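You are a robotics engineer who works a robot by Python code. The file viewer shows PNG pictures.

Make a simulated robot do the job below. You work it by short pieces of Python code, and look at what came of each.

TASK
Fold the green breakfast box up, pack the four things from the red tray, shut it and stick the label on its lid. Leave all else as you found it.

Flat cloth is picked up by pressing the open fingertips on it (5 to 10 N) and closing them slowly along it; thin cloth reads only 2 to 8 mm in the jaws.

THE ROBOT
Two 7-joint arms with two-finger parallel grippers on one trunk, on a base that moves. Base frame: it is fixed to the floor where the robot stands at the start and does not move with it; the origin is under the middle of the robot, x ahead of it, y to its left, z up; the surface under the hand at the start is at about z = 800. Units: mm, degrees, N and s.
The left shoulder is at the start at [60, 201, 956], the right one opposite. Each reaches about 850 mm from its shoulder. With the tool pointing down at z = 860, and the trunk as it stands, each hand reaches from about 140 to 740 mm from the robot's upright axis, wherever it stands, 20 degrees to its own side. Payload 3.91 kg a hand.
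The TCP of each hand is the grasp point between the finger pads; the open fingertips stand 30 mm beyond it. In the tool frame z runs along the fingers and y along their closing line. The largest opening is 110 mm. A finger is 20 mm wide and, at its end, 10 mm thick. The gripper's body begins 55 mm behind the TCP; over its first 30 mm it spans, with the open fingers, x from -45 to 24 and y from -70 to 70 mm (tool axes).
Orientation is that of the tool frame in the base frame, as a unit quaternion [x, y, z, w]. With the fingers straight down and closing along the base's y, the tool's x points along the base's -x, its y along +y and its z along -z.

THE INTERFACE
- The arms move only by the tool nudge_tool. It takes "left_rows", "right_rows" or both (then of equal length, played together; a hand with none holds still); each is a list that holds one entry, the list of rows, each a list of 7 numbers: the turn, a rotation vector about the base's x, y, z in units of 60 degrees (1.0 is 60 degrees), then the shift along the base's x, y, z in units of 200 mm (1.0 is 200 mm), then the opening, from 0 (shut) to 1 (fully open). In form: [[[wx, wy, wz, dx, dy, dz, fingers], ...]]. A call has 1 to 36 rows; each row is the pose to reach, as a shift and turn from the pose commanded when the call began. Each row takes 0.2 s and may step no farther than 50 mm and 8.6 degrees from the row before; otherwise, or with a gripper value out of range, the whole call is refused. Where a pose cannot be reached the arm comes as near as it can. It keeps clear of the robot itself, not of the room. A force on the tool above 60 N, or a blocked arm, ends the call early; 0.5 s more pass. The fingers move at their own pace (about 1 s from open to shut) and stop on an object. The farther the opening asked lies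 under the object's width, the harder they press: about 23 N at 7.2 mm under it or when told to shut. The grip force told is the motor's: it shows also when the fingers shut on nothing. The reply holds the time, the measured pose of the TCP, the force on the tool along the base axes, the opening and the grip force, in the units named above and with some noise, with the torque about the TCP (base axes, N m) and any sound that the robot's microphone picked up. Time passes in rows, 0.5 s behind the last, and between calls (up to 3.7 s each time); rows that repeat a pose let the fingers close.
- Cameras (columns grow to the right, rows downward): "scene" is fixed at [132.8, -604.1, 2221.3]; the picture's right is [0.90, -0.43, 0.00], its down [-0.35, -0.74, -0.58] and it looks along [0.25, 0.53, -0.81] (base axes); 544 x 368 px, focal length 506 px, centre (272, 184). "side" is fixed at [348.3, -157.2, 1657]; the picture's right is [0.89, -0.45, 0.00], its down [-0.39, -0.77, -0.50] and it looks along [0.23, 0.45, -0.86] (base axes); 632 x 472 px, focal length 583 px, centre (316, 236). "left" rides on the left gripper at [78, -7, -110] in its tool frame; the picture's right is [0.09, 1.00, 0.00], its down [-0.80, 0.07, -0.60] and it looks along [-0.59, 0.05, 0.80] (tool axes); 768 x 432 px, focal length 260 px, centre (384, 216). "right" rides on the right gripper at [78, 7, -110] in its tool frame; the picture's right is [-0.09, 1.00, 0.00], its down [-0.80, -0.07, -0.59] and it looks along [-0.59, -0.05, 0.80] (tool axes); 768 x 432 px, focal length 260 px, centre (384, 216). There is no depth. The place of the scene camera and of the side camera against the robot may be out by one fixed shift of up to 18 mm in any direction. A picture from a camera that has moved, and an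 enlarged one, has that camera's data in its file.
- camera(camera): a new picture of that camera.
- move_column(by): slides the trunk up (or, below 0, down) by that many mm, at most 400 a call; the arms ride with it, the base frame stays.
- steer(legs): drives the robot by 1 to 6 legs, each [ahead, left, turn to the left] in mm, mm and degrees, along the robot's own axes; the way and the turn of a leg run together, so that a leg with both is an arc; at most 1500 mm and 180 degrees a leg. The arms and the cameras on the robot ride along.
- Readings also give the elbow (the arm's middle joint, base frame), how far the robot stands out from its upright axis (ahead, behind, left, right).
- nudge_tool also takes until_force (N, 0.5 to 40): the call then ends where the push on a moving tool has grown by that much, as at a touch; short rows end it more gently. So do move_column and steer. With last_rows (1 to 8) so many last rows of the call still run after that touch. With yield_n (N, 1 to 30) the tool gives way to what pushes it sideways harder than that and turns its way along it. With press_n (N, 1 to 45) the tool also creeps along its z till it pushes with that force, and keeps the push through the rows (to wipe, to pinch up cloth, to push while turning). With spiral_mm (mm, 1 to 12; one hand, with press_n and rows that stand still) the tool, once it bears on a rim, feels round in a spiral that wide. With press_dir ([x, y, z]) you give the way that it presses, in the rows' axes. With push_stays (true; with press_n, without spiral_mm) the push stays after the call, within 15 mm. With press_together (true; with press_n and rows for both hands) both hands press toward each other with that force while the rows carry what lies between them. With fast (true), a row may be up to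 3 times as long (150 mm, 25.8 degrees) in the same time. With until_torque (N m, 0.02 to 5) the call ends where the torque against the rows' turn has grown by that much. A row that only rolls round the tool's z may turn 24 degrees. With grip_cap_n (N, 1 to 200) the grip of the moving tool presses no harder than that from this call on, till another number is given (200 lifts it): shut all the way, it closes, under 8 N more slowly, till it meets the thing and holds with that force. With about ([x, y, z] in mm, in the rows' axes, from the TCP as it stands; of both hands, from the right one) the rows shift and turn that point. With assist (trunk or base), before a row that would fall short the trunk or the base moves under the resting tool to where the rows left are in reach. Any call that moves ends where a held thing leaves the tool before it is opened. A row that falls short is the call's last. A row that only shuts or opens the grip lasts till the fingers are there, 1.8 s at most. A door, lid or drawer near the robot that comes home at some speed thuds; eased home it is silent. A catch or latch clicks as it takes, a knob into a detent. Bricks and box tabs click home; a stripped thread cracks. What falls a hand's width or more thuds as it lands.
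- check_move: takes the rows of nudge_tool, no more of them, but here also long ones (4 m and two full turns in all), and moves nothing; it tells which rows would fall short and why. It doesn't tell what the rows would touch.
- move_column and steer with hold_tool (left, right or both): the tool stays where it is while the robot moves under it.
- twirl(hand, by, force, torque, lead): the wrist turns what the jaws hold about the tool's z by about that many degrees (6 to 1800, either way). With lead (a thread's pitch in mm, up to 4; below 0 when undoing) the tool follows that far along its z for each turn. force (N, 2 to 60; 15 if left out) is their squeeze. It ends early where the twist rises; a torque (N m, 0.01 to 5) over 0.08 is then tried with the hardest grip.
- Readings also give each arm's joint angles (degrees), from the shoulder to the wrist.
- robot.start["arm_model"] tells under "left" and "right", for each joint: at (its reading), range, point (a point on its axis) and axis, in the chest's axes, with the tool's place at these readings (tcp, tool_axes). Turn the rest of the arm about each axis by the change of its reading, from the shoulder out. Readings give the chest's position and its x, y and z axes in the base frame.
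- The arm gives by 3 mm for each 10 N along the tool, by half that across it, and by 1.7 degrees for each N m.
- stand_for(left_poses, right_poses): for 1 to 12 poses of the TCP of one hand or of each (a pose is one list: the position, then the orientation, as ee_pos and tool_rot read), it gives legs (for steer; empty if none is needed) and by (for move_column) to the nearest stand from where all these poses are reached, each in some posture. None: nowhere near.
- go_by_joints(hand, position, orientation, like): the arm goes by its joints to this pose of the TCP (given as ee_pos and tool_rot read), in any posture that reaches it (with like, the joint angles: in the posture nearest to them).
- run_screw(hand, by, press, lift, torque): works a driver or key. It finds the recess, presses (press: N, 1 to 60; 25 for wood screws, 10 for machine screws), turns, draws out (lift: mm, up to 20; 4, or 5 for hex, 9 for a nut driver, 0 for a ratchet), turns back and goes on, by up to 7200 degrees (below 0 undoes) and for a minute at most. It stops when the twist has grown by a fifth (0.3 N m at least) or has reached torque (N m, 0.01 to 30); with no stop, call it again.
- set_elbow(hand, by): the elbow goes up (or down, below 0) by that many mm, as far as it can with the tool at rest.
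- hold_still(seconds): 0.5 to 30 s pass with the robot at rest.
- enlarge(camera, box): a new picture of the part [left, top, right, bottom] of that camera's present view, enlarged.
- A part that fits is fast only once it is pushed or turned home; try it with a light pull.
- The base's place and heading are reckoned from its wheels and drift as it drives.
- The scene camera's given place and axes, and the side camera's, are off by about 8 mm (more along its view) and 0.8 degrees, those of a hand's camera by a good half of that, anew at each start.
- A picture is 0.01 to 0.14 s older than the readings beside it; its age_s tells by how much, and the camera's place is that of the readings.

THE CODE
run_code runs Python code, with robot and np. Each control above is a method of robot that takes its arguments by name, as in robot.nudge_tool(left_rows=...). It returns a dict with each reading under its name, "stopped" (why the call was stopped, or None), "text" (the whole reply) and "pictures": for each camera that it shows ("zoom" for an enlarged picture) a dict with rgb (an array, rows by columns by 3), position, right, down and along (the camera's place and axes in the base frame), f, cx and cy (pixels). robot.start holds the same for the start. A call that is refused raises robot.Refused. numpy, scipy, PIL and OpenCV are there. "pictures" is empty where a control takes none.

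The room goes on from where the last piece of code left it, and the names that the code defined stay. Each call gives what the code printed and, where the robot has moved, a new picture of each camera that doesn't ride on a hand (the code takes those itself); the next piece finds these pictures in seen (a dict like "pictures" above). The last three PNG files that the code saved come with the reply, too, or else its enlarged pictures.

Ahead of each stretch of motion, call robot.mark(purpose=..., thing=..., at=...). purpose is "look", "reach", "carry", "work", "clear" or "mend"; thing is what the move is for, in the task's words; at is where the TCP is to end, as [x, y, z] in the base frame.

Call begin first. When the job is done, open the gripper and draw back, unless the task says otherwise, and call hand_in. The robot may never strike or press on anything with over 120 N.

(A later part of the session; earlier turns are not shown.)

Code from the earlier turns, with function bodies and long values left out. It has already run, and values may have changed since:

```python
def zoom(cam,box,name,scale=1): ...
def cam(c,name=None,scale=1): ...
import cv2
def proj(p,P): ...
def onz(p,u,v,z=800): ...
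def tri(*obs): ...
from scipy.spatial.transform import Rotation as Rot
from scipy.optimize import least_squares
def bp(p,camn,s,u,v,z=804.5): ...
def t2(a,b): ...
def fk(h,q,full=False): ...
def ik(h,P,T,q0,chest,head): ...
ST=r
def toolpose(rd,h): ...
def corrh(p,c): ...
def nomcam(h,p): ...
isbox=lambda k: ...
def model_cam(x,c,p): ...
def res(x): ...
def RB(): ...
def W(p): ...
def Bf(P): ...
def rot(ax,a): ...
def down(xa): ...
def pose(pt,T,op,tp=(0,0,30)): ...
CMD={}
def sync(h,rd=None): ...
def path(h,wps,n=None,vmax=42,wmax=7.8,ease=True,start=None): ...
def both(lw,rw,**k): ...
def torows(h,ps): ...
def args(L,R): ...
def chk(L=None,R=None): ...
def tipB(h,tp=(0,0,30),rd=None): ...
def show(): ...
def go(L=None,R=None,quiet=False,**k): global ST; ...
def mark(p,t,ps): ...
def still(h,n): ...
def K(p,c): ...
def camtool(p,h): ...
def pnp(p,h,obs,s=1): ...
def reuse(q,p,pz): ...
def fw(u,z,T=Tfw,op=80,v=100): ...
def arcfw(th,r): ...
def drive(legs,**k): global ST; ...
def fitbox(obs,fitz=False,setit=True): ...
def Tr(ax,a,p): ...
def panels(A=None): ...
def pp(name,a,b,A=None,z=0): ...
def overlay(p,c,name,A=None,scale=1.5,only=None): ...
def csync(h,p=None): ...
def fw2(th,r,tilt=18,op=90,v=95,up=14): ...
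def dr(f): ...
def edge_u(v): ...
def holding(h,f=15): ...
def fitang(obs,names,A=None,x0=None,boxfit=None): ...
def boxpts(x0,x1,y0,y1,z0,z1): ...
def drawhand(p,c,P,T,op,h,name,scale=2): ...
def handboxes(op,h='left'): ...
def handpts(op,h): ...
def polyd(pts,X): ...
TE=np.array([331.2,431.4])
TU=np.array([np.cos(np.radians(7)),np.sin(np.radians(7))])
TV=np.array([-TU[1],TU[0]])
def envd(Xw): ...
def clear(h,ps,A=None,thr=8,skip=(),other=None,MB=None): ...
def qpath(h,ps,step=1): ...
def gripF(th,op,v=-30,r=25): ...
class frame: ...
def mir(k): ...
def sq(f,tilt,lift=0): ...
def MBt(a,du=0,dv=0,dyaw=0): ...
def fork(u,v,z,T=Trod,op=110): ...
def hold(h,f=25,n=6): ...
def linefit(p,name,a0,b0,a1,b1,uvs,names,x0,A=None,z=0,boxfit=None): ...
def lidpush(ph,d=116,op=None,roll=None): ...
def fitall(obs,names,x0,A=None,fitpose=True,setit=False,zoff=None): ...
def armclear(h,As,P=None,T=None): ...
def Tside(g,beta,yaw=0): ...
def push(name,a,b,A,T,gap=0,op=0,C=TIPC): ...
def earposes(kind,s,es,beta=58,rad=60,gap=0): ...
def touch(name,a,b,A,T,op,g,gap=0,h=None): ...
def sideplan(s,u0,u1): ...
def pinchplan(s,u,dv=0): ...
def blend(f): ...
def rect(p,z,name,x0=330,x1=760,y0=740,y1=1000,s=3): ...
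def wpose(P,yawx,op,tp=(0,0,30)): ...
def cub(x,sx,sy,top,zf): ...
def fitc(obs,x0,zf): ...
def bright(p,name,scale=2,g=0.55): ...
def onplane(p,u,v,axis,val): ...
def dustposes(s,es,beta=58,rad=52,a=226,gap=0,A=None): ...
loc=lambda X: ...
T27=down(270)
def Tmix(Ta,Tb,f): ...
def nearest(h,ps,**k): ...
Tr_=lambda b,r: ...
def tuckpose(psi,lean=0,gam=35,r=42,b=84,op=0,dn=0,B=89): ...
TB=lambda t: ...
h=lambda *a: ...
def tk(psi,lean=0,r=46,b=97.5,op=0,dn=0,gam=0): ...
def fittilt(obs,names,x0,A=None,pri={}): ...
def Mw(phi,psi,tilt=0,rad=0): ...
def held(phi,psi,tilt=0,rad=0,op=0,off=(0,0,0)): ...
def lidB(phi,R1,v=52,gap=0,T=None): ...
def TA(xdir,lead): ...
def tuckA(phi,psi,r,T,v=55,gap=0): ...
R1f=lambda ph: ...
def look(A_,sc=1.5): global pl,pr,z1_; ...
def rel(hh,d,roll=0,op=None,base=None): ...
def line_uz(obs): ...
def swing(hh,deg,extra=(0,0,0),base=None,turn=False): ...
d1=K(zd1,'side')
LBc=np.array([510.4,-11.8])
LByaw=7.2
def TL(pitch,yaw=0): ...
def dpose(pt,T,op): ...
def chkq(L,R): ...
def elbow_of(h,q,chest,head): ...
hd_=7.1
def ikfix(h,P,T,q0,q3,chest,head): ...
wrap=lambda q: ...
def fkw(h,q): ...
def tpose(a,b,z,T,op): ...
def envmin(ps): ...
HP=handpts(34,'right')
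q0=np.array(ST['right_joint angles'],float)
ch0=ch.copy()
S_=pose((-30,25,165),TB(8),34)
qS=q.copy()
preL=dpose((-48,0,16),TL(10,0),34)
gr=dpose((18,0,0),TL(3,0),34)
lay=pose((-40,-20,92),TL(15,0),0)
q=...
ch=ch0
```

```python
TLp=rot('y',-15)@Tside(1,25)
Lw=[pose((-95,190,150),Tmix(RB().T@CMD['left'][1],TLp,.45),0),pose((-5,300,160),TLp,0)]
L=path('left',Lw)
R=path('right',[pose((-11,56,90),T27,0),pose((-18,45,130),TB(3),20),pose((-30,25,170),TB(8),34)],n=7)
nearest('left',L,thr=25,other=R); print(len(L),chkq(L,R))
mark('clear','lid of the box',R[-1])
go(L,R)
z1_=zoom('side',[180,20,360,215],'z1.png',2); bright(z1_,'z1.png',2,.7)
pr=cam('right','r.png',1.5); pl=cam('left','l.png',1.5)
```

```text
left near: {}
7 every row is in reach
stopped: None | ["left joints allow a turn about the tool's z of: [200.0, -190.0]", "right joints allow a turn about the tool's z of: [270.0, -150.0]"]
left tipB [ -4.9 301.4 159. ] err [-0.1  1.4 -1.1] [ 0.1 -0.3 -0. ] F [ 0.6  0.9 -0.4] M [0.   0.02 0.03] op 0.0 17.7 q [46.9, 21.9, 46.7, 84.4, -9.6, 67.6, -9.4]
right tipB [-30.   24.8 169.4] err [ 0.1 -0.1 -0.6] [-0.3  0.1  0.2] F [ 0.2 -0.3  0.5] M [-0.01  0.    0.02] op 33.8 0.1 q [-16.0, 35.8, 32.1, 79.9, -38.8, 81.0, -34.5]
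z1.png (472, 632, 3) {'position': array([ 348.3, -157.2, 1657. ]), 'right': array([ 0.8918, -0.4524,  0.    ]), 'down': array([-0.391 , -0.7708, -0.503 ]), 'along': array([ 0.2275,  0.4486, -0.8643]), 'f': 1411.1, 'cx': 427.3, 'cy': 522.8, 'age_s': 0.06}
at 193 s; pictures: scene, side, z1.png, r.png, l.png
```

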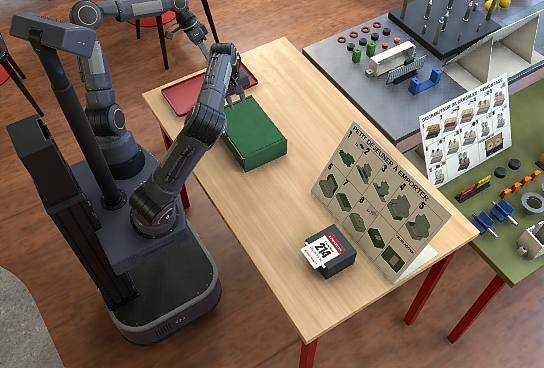

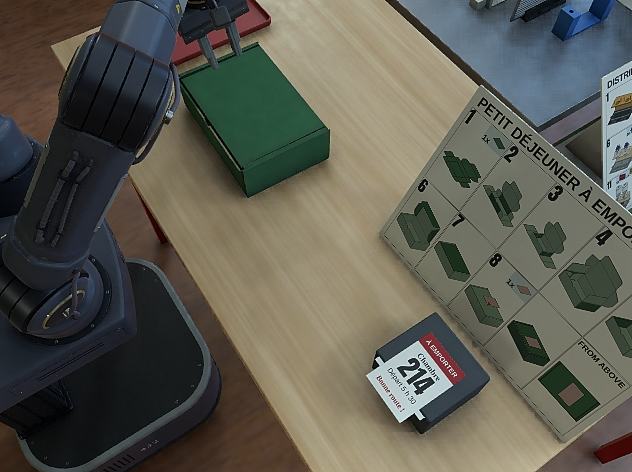

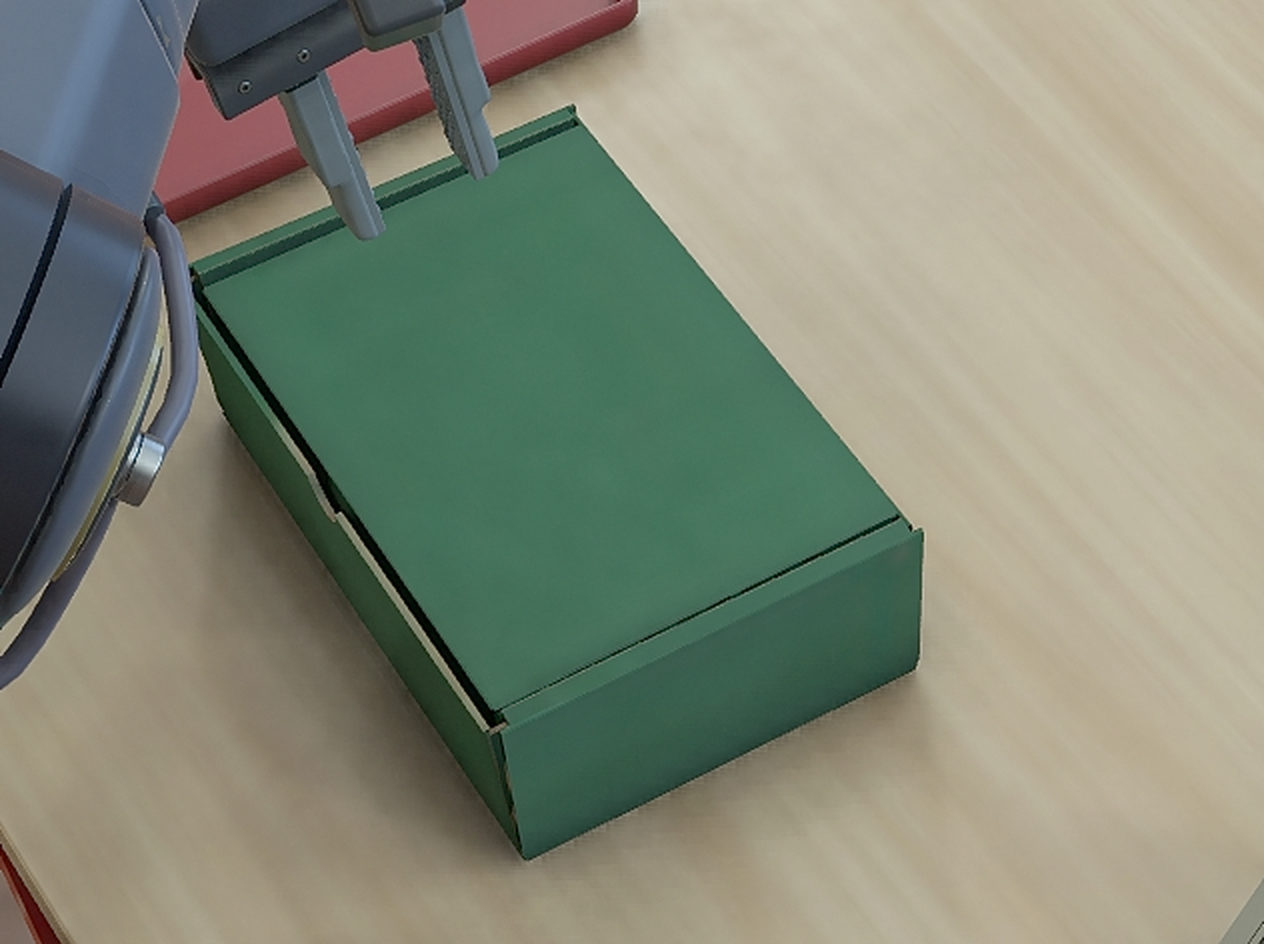

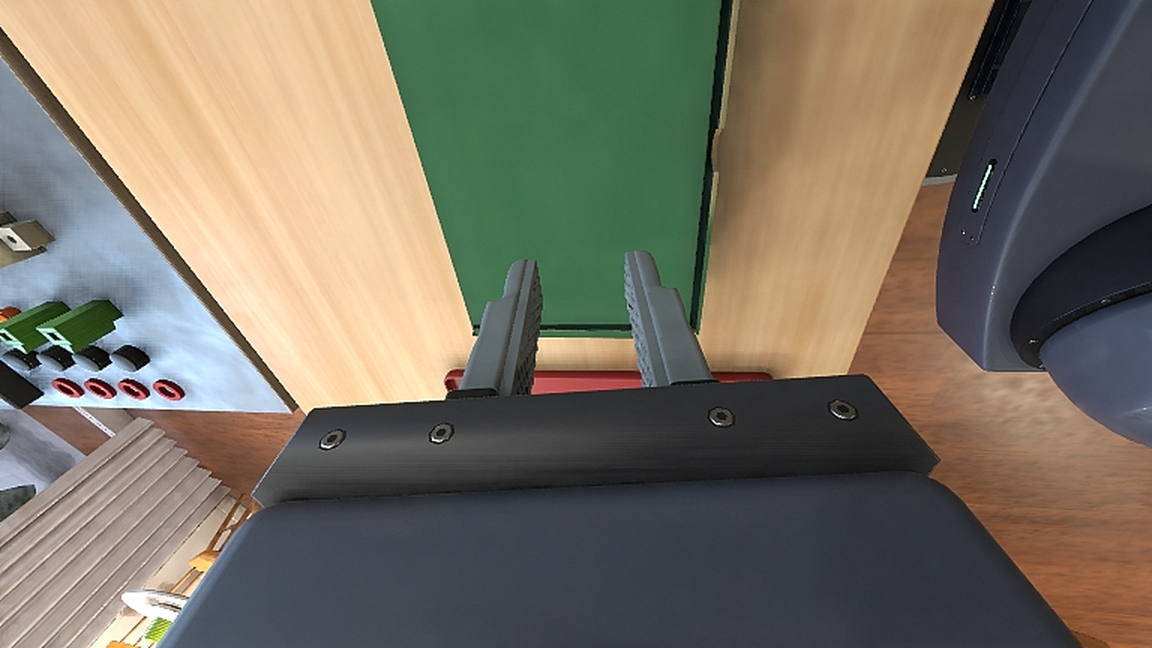

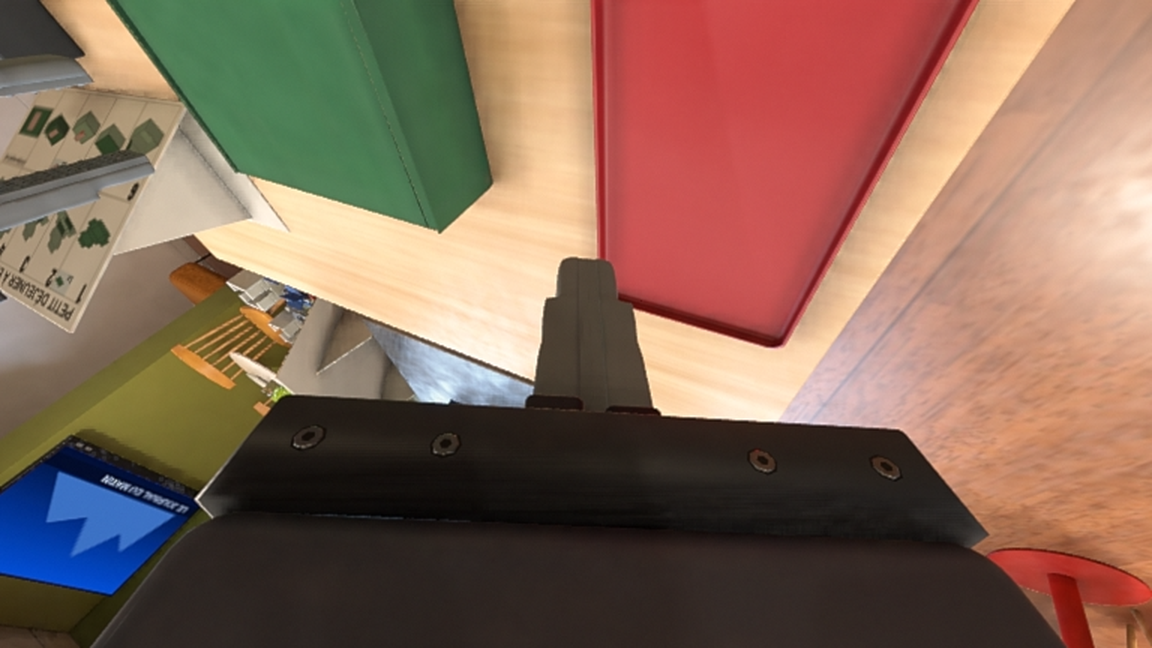

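```python
plX,prX,zX=pl,pr,z1_
robot.mark(purpose='reach',thing='label on the dispenser',at=[round(float(v),1) for v in CMD['right'][0]+np.r_[-160*TU-170*TV,0]])
a,b=drive([[-160,-170,0]])
pl=cam('left'); pr=cam('right'); csync('left',pl); csync('right',pr); show()
ch=np.array(ST['chest position']); hd_=np.degrees(np.arctan2(ST['chest axes'][0][1],ST['chest axes'][0][0])); qS=np.array(ST['right_joint angles'],float); print(ch,hd_)
for pp_,pit in[((-85,10,45),15),((-70,10,35),12),((-100,20,60),18)]:
    preL=dpose(pp_,TL(pit,0),34)
    for q3 in(5,25):
        qg,e2=ikfix('right',preL[0],preL[1],np.array([60,10,q3,120,-60,-55,-83.]),q3,ch,hd_)
        js=[fkw('right',qS+(qg-qS)*s_)[:2]+(34,) for s_ in np.linspace(0,1,15)]
        tips=np.array([p+t@[0,0,30] for p,t,o in js]); dv=tips[-1]-tips[0]; dev=np.linalg.norm(np.cross(tips-tips[0],dv/np.linalg.norm(dv)),axis=1).max()
        print(pp_,'qg',qg.round(0),'joint',envmin(js[:-1]),'len',np.linalg.norm(np.diff(tips,axis=0),axis=1).sum().round(0),np.linalg.norm(dv).round(0),'dev',dev.round(0),'zmin',(tips[:,2].min()-801).round(0),elbow_of('right',qg,ch,hd_).round(0))
```

```text
stopped None [] [-77.0, 325.5, 7.1]
left tipB [-157.2  128.   159.2] err [-0.6 -0.3 -0.8] [-0.1  0.1  0. ] F [ 0.2 -0.1  0.4] M [-0.01 -0.02 -0.02] op 0.0 17.1 q [46.9, 21.9, 46.7, 84.5, -9.6, 67.5, -9.4]
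right tipB [-180.3 -148.   169.4] err [-1.5 -0.9 -0.1] [-0.2  0.1 -0. ] F [-0.2  0.1  0.2] M [ 0.01 -0.   -0.02] op 33.8 0.0 q [-16.0, 35.8, 32.1, 79.9, -38.9, 81.0, -34.5]
[-73.7 328.8 954.6] 7.1058279738008014
(-85, 10, 45) qg [ 51.   8.   5. 133. -58. -49. -78.] joint (28, 'disp', 10) len 507.0 405.0 dev 131.0 zmin 87.0 [  56.   -9. 1257.]
(-85, 10, 45) qg [ 70.   9.  25. 133. -57. -46. -80.] joint (31, 'disp', 10) len 502.0 405.0 dev 127.0 zmin 92.0 [  46.  -21. 1252.]
(-70, 10, 35) qg [ 50.  13.   5. 132. -53. -54. -84.] joint (17, 'disp', 11) len 509.0 406.0 dev 132.0 zmin 74.0 [  80.  -27. 1243.]
(-70, 10, 35) qg [ 68.  15.  25. 132. -53. -50. -87.] joint (21, 'disp', 11) len 502.0 406.0 dev 128.0 zmin 77.0 [  63.  -47. 1234.]
(-100, 20, 60) qg [ 50.   1.   5. 135. -62. -43. -71.] joint (43, 'disp', 10) len 497.0 394.0 dev 127.0 zmin 107.0 [  26.   18. 1271.]
(-100, 20, 60) qg [ 70.   1.  25. 135. -62. -43. -71.] joint (44, 'disp', 9) len 495.0 394.0 dev 126.0 zmin 114.0 [  25.   17. 1271.]
at 196 s; pictures: scene, side
```

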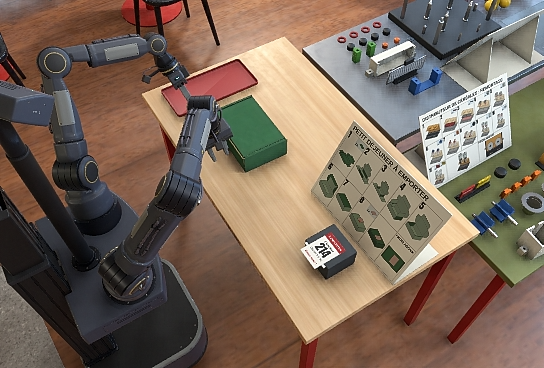

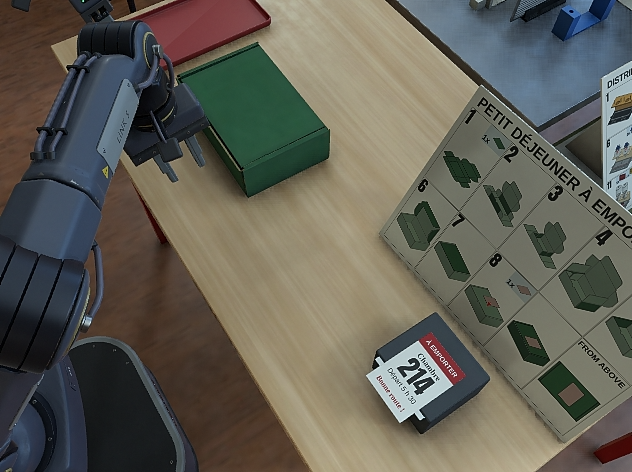

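```python
preL=dpose((-100,20,60),TL(18,0),34)
qg,e2=ikfix('right',preL[0],preL[1],np.array([60,10,25,120,-60,-55,-83.]),22,ch,hd_)
js=[fkw('right',qS+(qg-qS)*s_)[:2]+(34,) for s_ in np.linspace(0,1,31)]
with frame(c=LBc,yaw=LByaw,z=876.):
    dl=min(np.linalg.norm(np.maximum(np.abs(Bf(np.concatenate(list(HP.values()))@T.T+P)-[57,0,0])-[57,38,1],0),axis=1).min() for P,T,o in js)
print('label clearance',dl, qg.round(0))
assert dl>30
mark('reach','label on the dispenser',preL)
ST=robot.go_by_joints(hand='right',position=[float(v) for v in preL[0]],orientation=[float(v) for v in Rot.from_matrix(preL[1]).as_quat()],like=[float(v) for v in qg])
print(ST['stopped'],[l for l in ST['text'].split('\n') if l.split(':')[0] not in robot.start])
CMD['right']=preL; show()
pr=cam('right','r.png',1.5)
```

```text
label clearance 38.76759320742968 [ 67.   1.  22. 135. -62. -43. -71.]
None []
left tipB [-156.8  127.5  159.1] err [-0.1 -0.9 -0.8] [-0.1  0.2  0. ] F [ 0.2 -0.8  0.1] M [ 0.01  0.01 -0.02] op 0.0 18.5 q [46.8, 22.1, 46.7, 84.3, -9.7, 67.7, -9.3]
right tipB [-199.  -540.1  132.7] err [ 1.  -0.1  0.3] [ 0.1 -0.1 -0. ] F [ 0.3 -0.3 -0.7] M [0.   0.   0.03] op 33.8 0.2 q [63.0, 0.5, 17.1, 134.9, -62.2, -43.6, -70.5]
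at 199 s; pictures: scene, side, r.png
```

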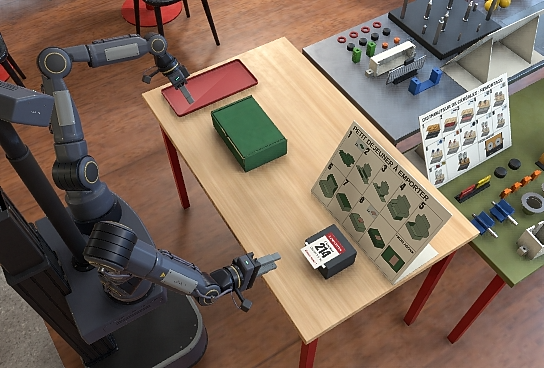

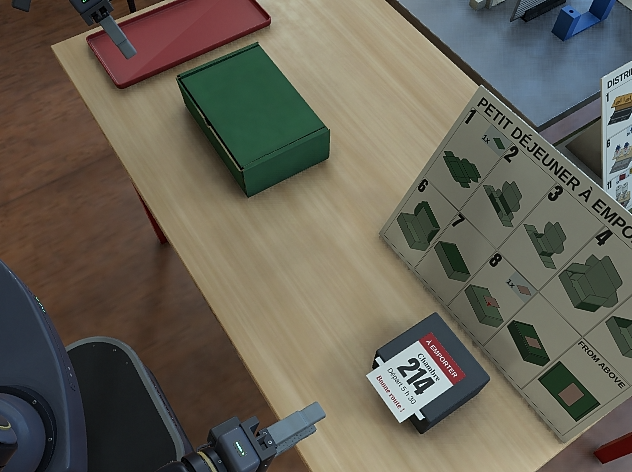

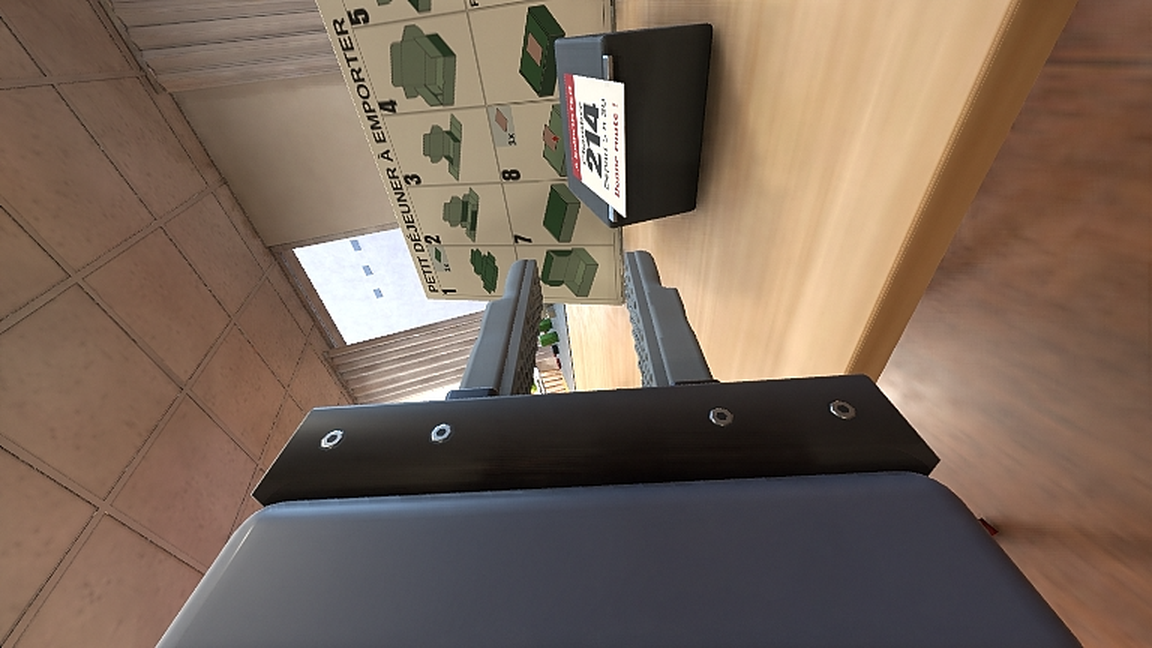

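```python
zL=zoom('right',[330,5,500,165],'zL.png',2)
zS=zoom('side',[490,340,620,440],'zS.png',2)
zS2=zoom('side',[150,20,360,215],'zS2.png',2)
```

```text
zL.png (432, 768, 3) {'position': array([286.8, -99.7, 972.1]), 'right': array([-0.3148,  0.0528, -0.9477]), 'down': array([-0.6391,  0.7265,  0.2527]), 'along': array([ 0.7018,  0.6852, -0.1949]), 'f': 701.7, 'cx': 300.3, 'cy': 569.7, 'age_s': 0.045}
zS.png (472, 632, 3) {'position': array([ 348.3, -157.2, 1657. ]), 'right': array([ 0.8918, -0.4524,  0.    ]), 'down': array([-0.391 , -0.7708, -0.503 ]), 'along': array([ 0.2275,  0.4486, -0.8643]), 'f': 2751.6, 'cx': -812.1, 'cy': -490.9, 'age_s': 0.062}
zS2.png (472, 632, 3) {'position': array([ 348.3, -157.2, 1657. ]), 'right': array([ 0.8918, -0.4524,  0.    ]), 'down': array([-0.391 , -0.7708, -0.503 ]), 'along': array([ 0.2275,  0.4486, -0.8643]), 'f': 1411.1, 'cx': 463.7, 'cy': 522.8, 'age_s': 0.062}
at 199 s; pictures: zL.png, zS.png, zS2.png
```

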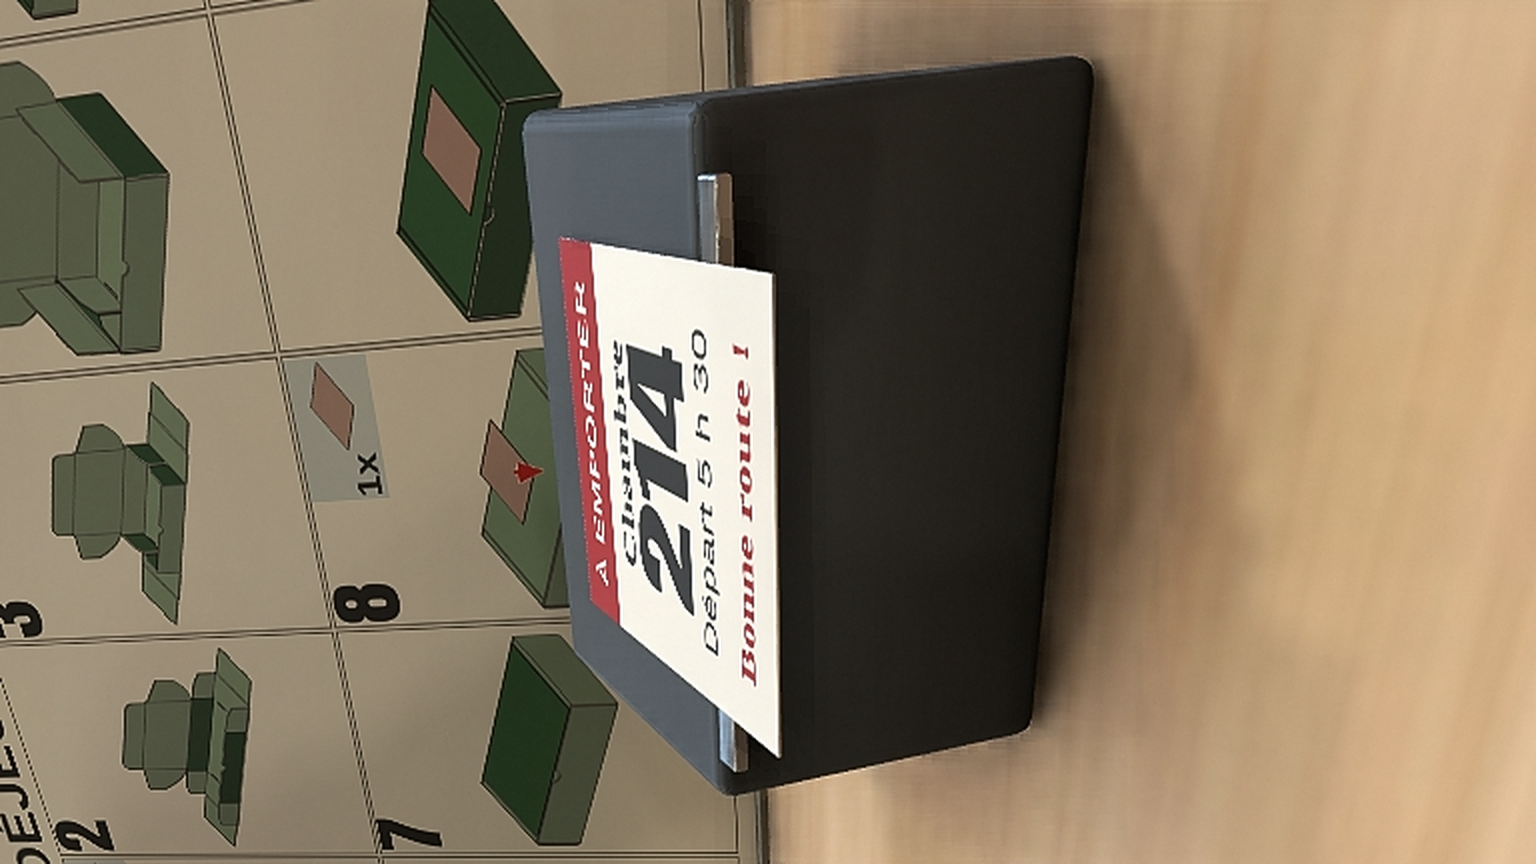

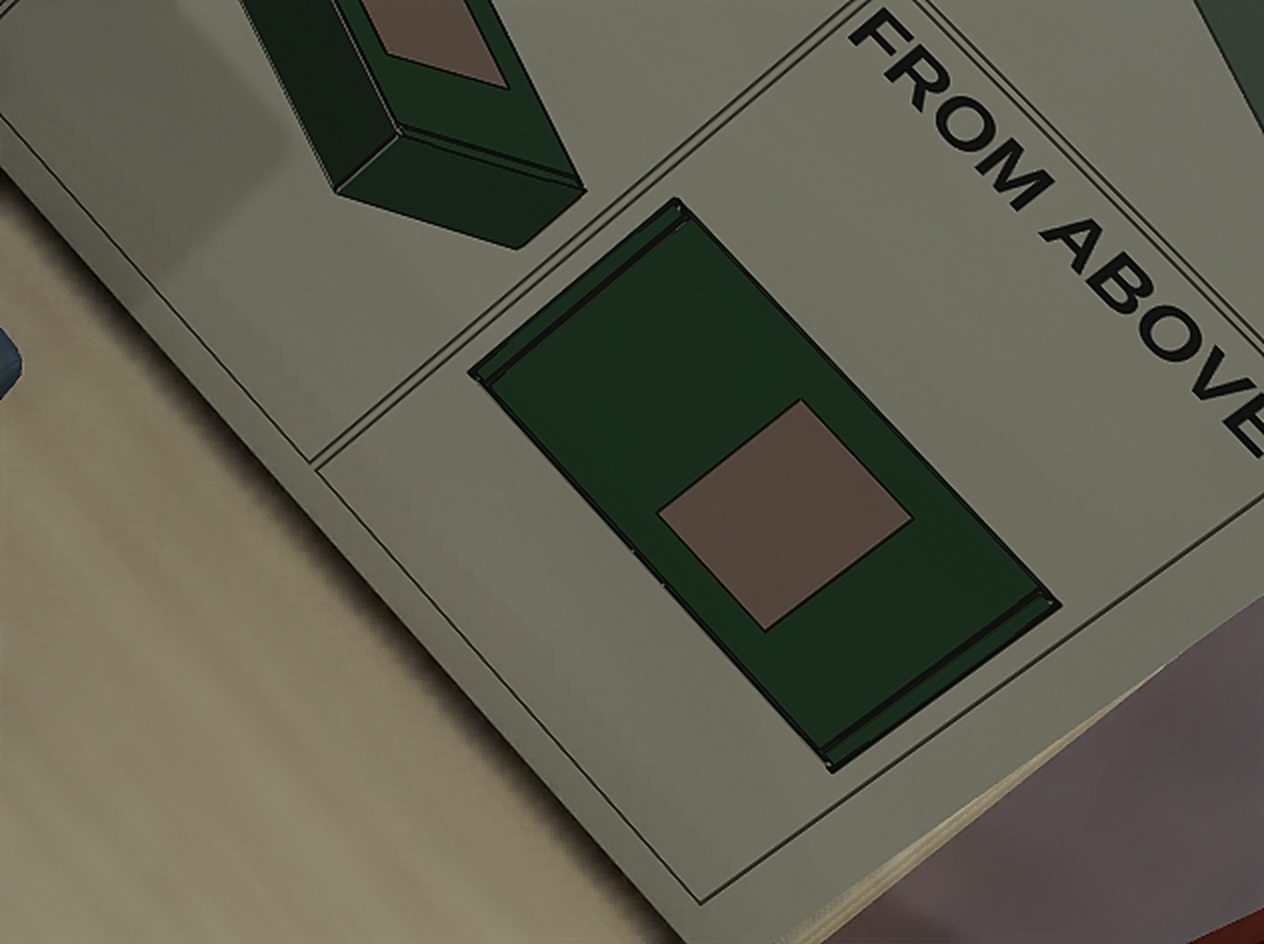

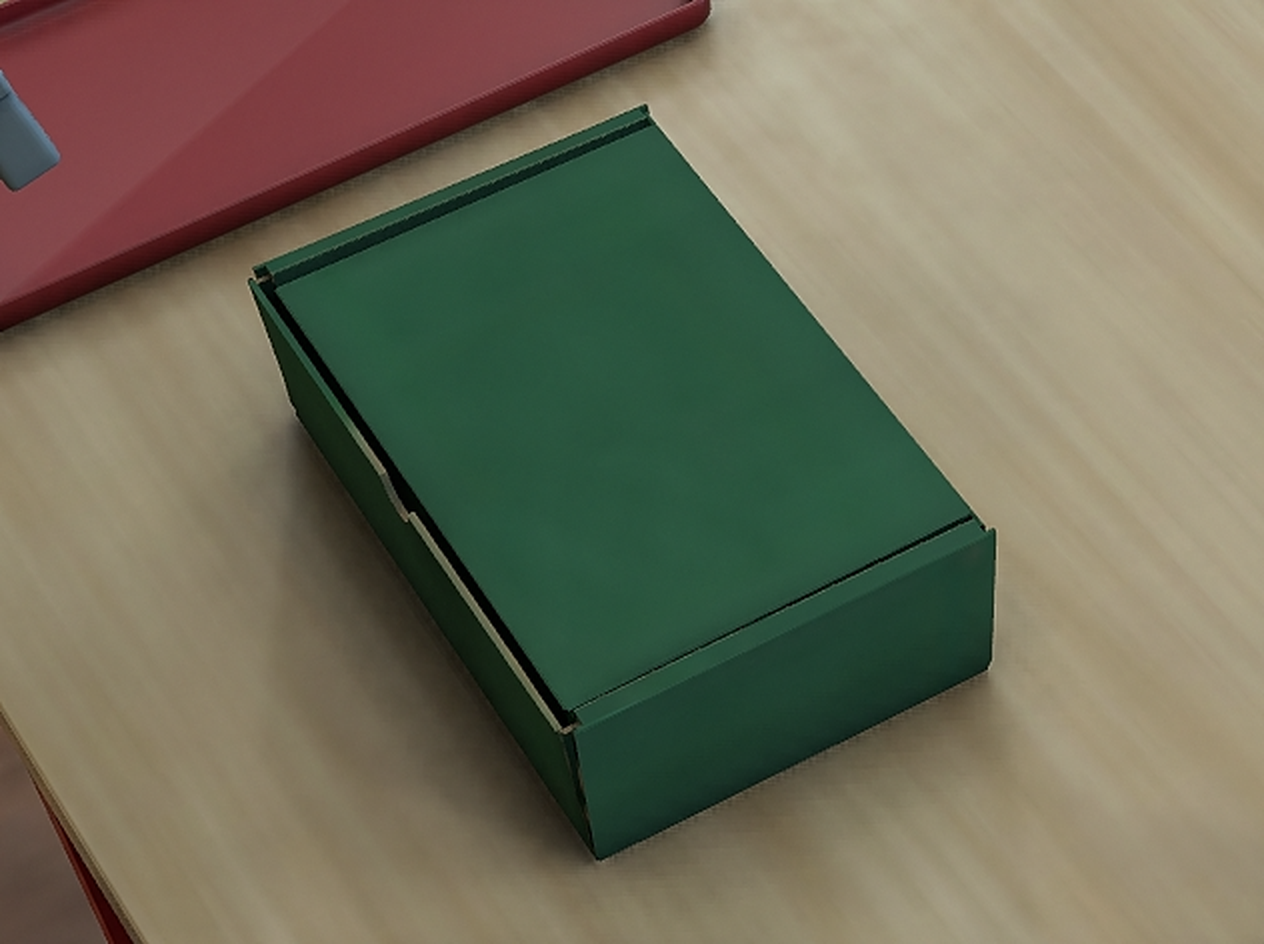

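```python
kL=K(zL,'right')
ob=[((0,-38),774,272),((0,38),781,757),((114,-38),558,237),((114,38),591,599)]
def fl(x,pt): return np.array(x[:3])+rot('z',x[3])@rot('y',x[4])@np.array([pt[0],pt[1],0])
s=least_squares(lambda x:np.concatenate([proj(kL,fl(x,pt))-[u/2,v/2] for pt,u,v in ob]+[[x[4]*1.0]]),[510,-12,876,7,0]); print(s.x.round(1),s.fun.round(1)); xl=s.x
for nm,a,b in[('FL',(kL,781/2,757/2),(d1,108,254.5)),('FR',(kL,387,136),(d1,223,415)),('BR',(kL,279,118.5),(d1,447.5,256.5)),('BL',(kL,295.5,299.5),(d1,328.5,108))]:
    X,e=tri(a,b); print(nm,X.round(1),e)
with frame(c=xl[:2],yaw=xl[3],z=xl[2]):
    print('bar',[Bf(onz(kL,u/2,v/2,xl[2]-1.5)).round(1) for u,v in[(718,175),(735,770)]], 'foot',[Bf(onz(kL,u/2,v/2,xl[2]-76)).round(1) for u,v in[(1092,62),(1031,728)]])
Hh=cv2.getPerspectiveTransform(np.float32([[468,373],[677,197],[1063,605],[833,772]]),np.float32([[-85,129.3],[85,129.3],[85,-129.3],[-85,-129.3]]))
print(cv2.perspectiveTransform(np.float32([[[657,513],[801,399],[914,519],[765,631]]]),Hh).round(1))
```

```text
[ 5.099e+02 -1.100e+01  8.747e+02  6.700e+00 -2.000e-01] [ 0.6  0.1 -0.8 -0.4  0.4 -0.5 -0.3  0.9 -0.2]
FL [505.5  26.4 874.4] [array([-0.1, -1.4]), array([-1.1, -0.7])]
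FR [515.3 -48.9 874.4] [array([ 0. , -1.3]), array([-0.7, -0.7])]
BR [627.9 -35.3 875.3] [array([-0.1, -0.3]), array([-0.3, -0.2])]
BL [618.6  39.7 875. ] [array([-0. ,  0.2]), array([0.1, 0.2])]
bar [array([ 26. , -49.7,  -1.5]), array([26. , 50.3, -1.5])] foot [array([ 37.4, -58.9, -76. ]), array([ 35.5,  59.2, -76. ])]
[[[-56.6  18.4]
  [ 55.9  18.4]
  [ 56.  -57.6]
  [-56.8 -57.3]]]
at 199 s; pictures: none, as the robot has not moved
```

```python
LBc=np.array([510.3,-11.2]); LByaw=7.1
def dpose(pt,T,op):
    with frame(c=LBc,yaw=LByaw,z=874.6): return pose(pt,T,op)
csync('right',zL); print(np.round(CMD['right'][0]-preL[0],1))
gL=dpose((16.5,0,0),TL(1.5),34)
R=path('right',[dpose((-58,8,18),TL(9),34),dpose((-18,0,1),TL(2),30),(gL[0],gL[1],26)],n=7)
R+=[(gL[0],gL[1],0)]*3
nearest('right',R,thr=20); t=chkq(None,R); print(t); assert t.startswith('every')
mark('reach','label: pinch its free end',R[-1])
go(None,R)
pr=cam('right','r.png',1.5); zd1=zoom('side',[335,300,500,450],'zd1.png',2)
```

```text
[ 2.7 -0.9 -0.1]
right near: {'body/table': (16.7, 6), 'tip+/disp': (4.7, 9), 'tip-/disp': (4.7, 9)}
every row is in reach
stopped: None | ['left_mean force: [0.01, -0.09, 0.35]', 'right_mean force: [0.07, 0.1, 2.12]', "right joints allow a turn about the tool's z of: [360.0, -80.0]"]
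left tipB [-156.3  127.4  159.5] err [ 0.3 -0.9 -0.5] [-0.1  0.1  0. ] F [-0.4 -1.5 -0.8] M [ 0.03 -0.02 -0.04] op 0.0 18.5 q [46.9, 22.0, 46.7, 84.5, -9.7, 67.5, -9.4]
right tipB [ -85.3 -554.7   72.5] err [-2.4 -0.   1.5] [-0.2 -0.2 -0. ] F [0.7 0.3 2.5] M [ 0.04 -0.22  0.  ] op 0.2 22.3 q [58.6, 36.7, 22.3, 117.5, -45.9, -59.6, -100.4]
zd1.png (472, 632, 3) {'position': array([ 348.3, -157.2, 1657. ]), 'right': array([ 0.8918, -0.4524,  0.    ]), 'down': array([-0.391 , -0.7708, -0.503 ]), 'along': array([ 0.2275,  0.4486, -0.8643]), 'f': 1834.4, 'cx': -3.4, 'cy': -201.4, 'age_s': 0.114}
at 202 s; pictures: scene, side, r.png, zd1.png
```

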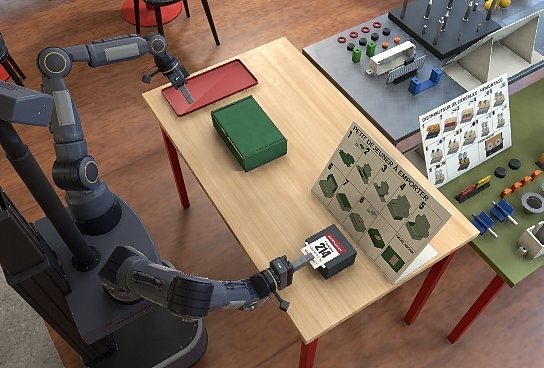

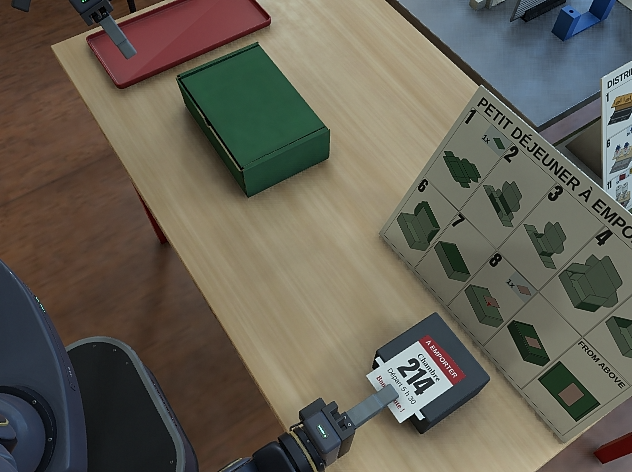

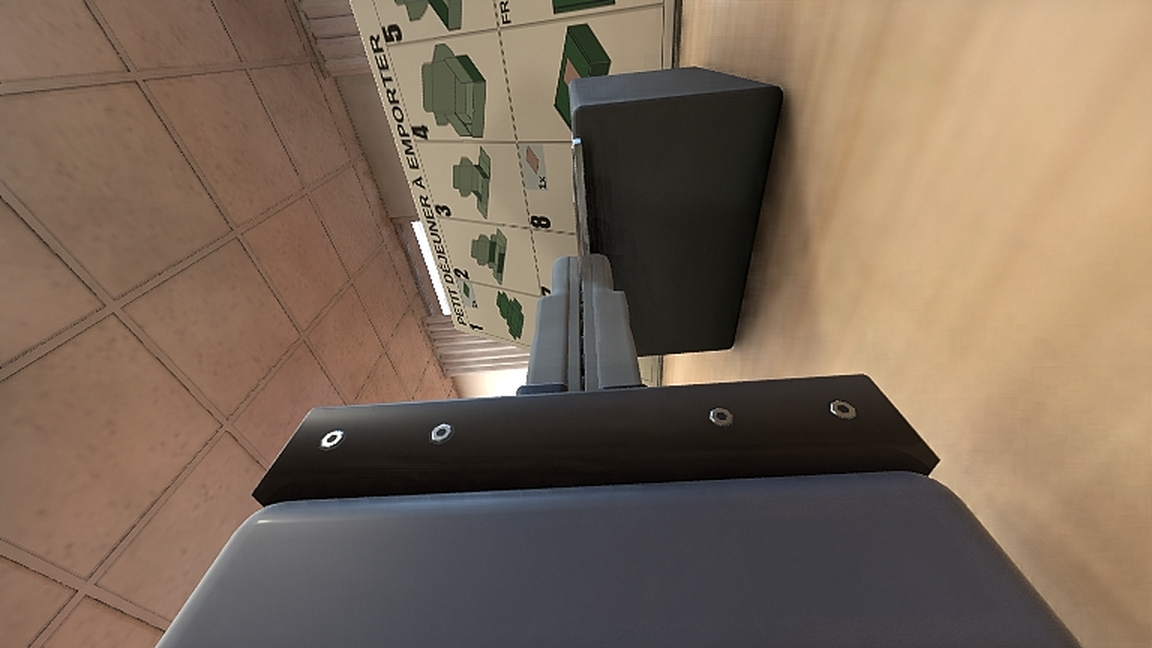

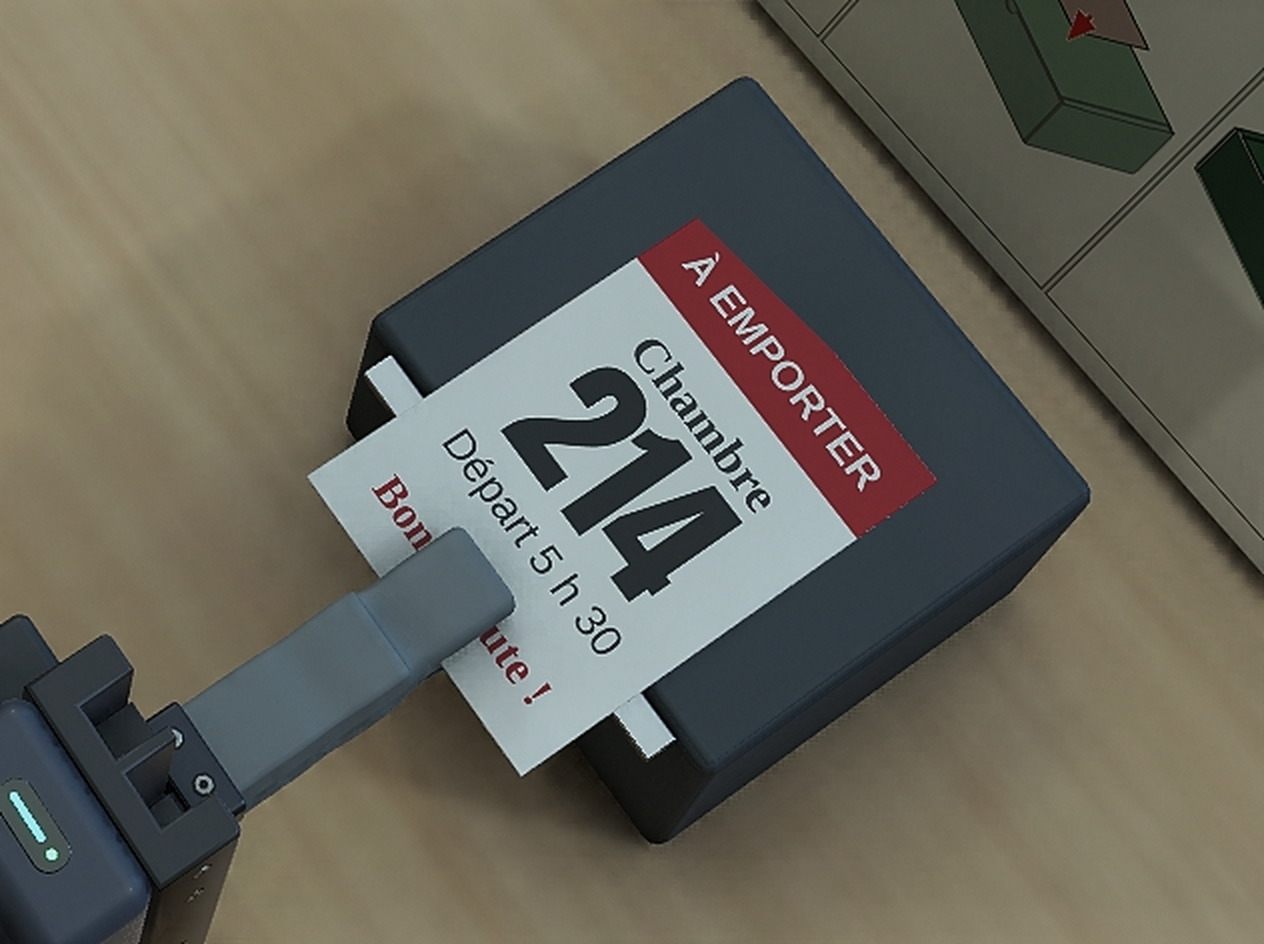

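```python
R=[dpose(p,TL(t),0) for p,t in[((16,0,2),0.5),((14,0,6),0),((11,0,11),0),((7,0,18),0),((2,1,27),0)]]
mark('work','label: peel it off the dispenser',R[-1])
go(None,R,until_force=12)
pr=cam('right','r.png',1.5); zd1=zoom('side',[335,300,500,450],'zd1.png',2); zd2=zoom('scene',[280,210,365,290],'zd2.png',2)
```

```text
stopped: None | ["right joints allow a turn about the tool's z of: [360.0, -80.0]"]
left tipB [-156.3  127.4  159.5] err [ 0.3 -0.9 -0.5] [-0.1  0.1  0. ] F [1.2 0.6 0. ] M [ 0.02 -0.   -0.04] op 0.0 18.3 q [46.9, 22.0, 46.7, 84.5, -9.7, 67.5, -9.4]
right tipB [-100.8 -553.4   97.9] err [-3.4  0.8  0.2] [-0.3  0.4 -0.1] F [0.4 0.1 0.2] M [-0.02  0.02 -0.01] op 0.2 22.0 q [60.0, 31.5, 22.8, 120.9, -46.4, -60.4, -98.2]
zd1.png (472, 632, 3) {'position': array([ 348.3, -157.2, 1657. ]), 'right': array([ 0.8918, -0.4524,  0.    ]), 'down': array([-0.391 , -0.7708, -0.503 ]), 'along': array([ 0.2275,  0.4486, -0.8643]), 'f': 1834.4, 'cx': -3.4, 'cy': -201.4, 'age_s': 0.124}
zd2.png (368, 544, 3) {'position': array([ 132.8, -604.1, 2221.3]), 'right': array([ 0.9044, -0.4267,  0.    ]), 'down': array([-0.3473, -0.7362, -0.5808]), 'along': array([ 0.2478,  0.5253, -0.8141]), 'f': 2325.5, 'cx': 39.7, 'cy': -119.6, 'age_s': 0.088}
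at 204 s; pictures: scene, side, r.png, zd1.png, zd2.png
```

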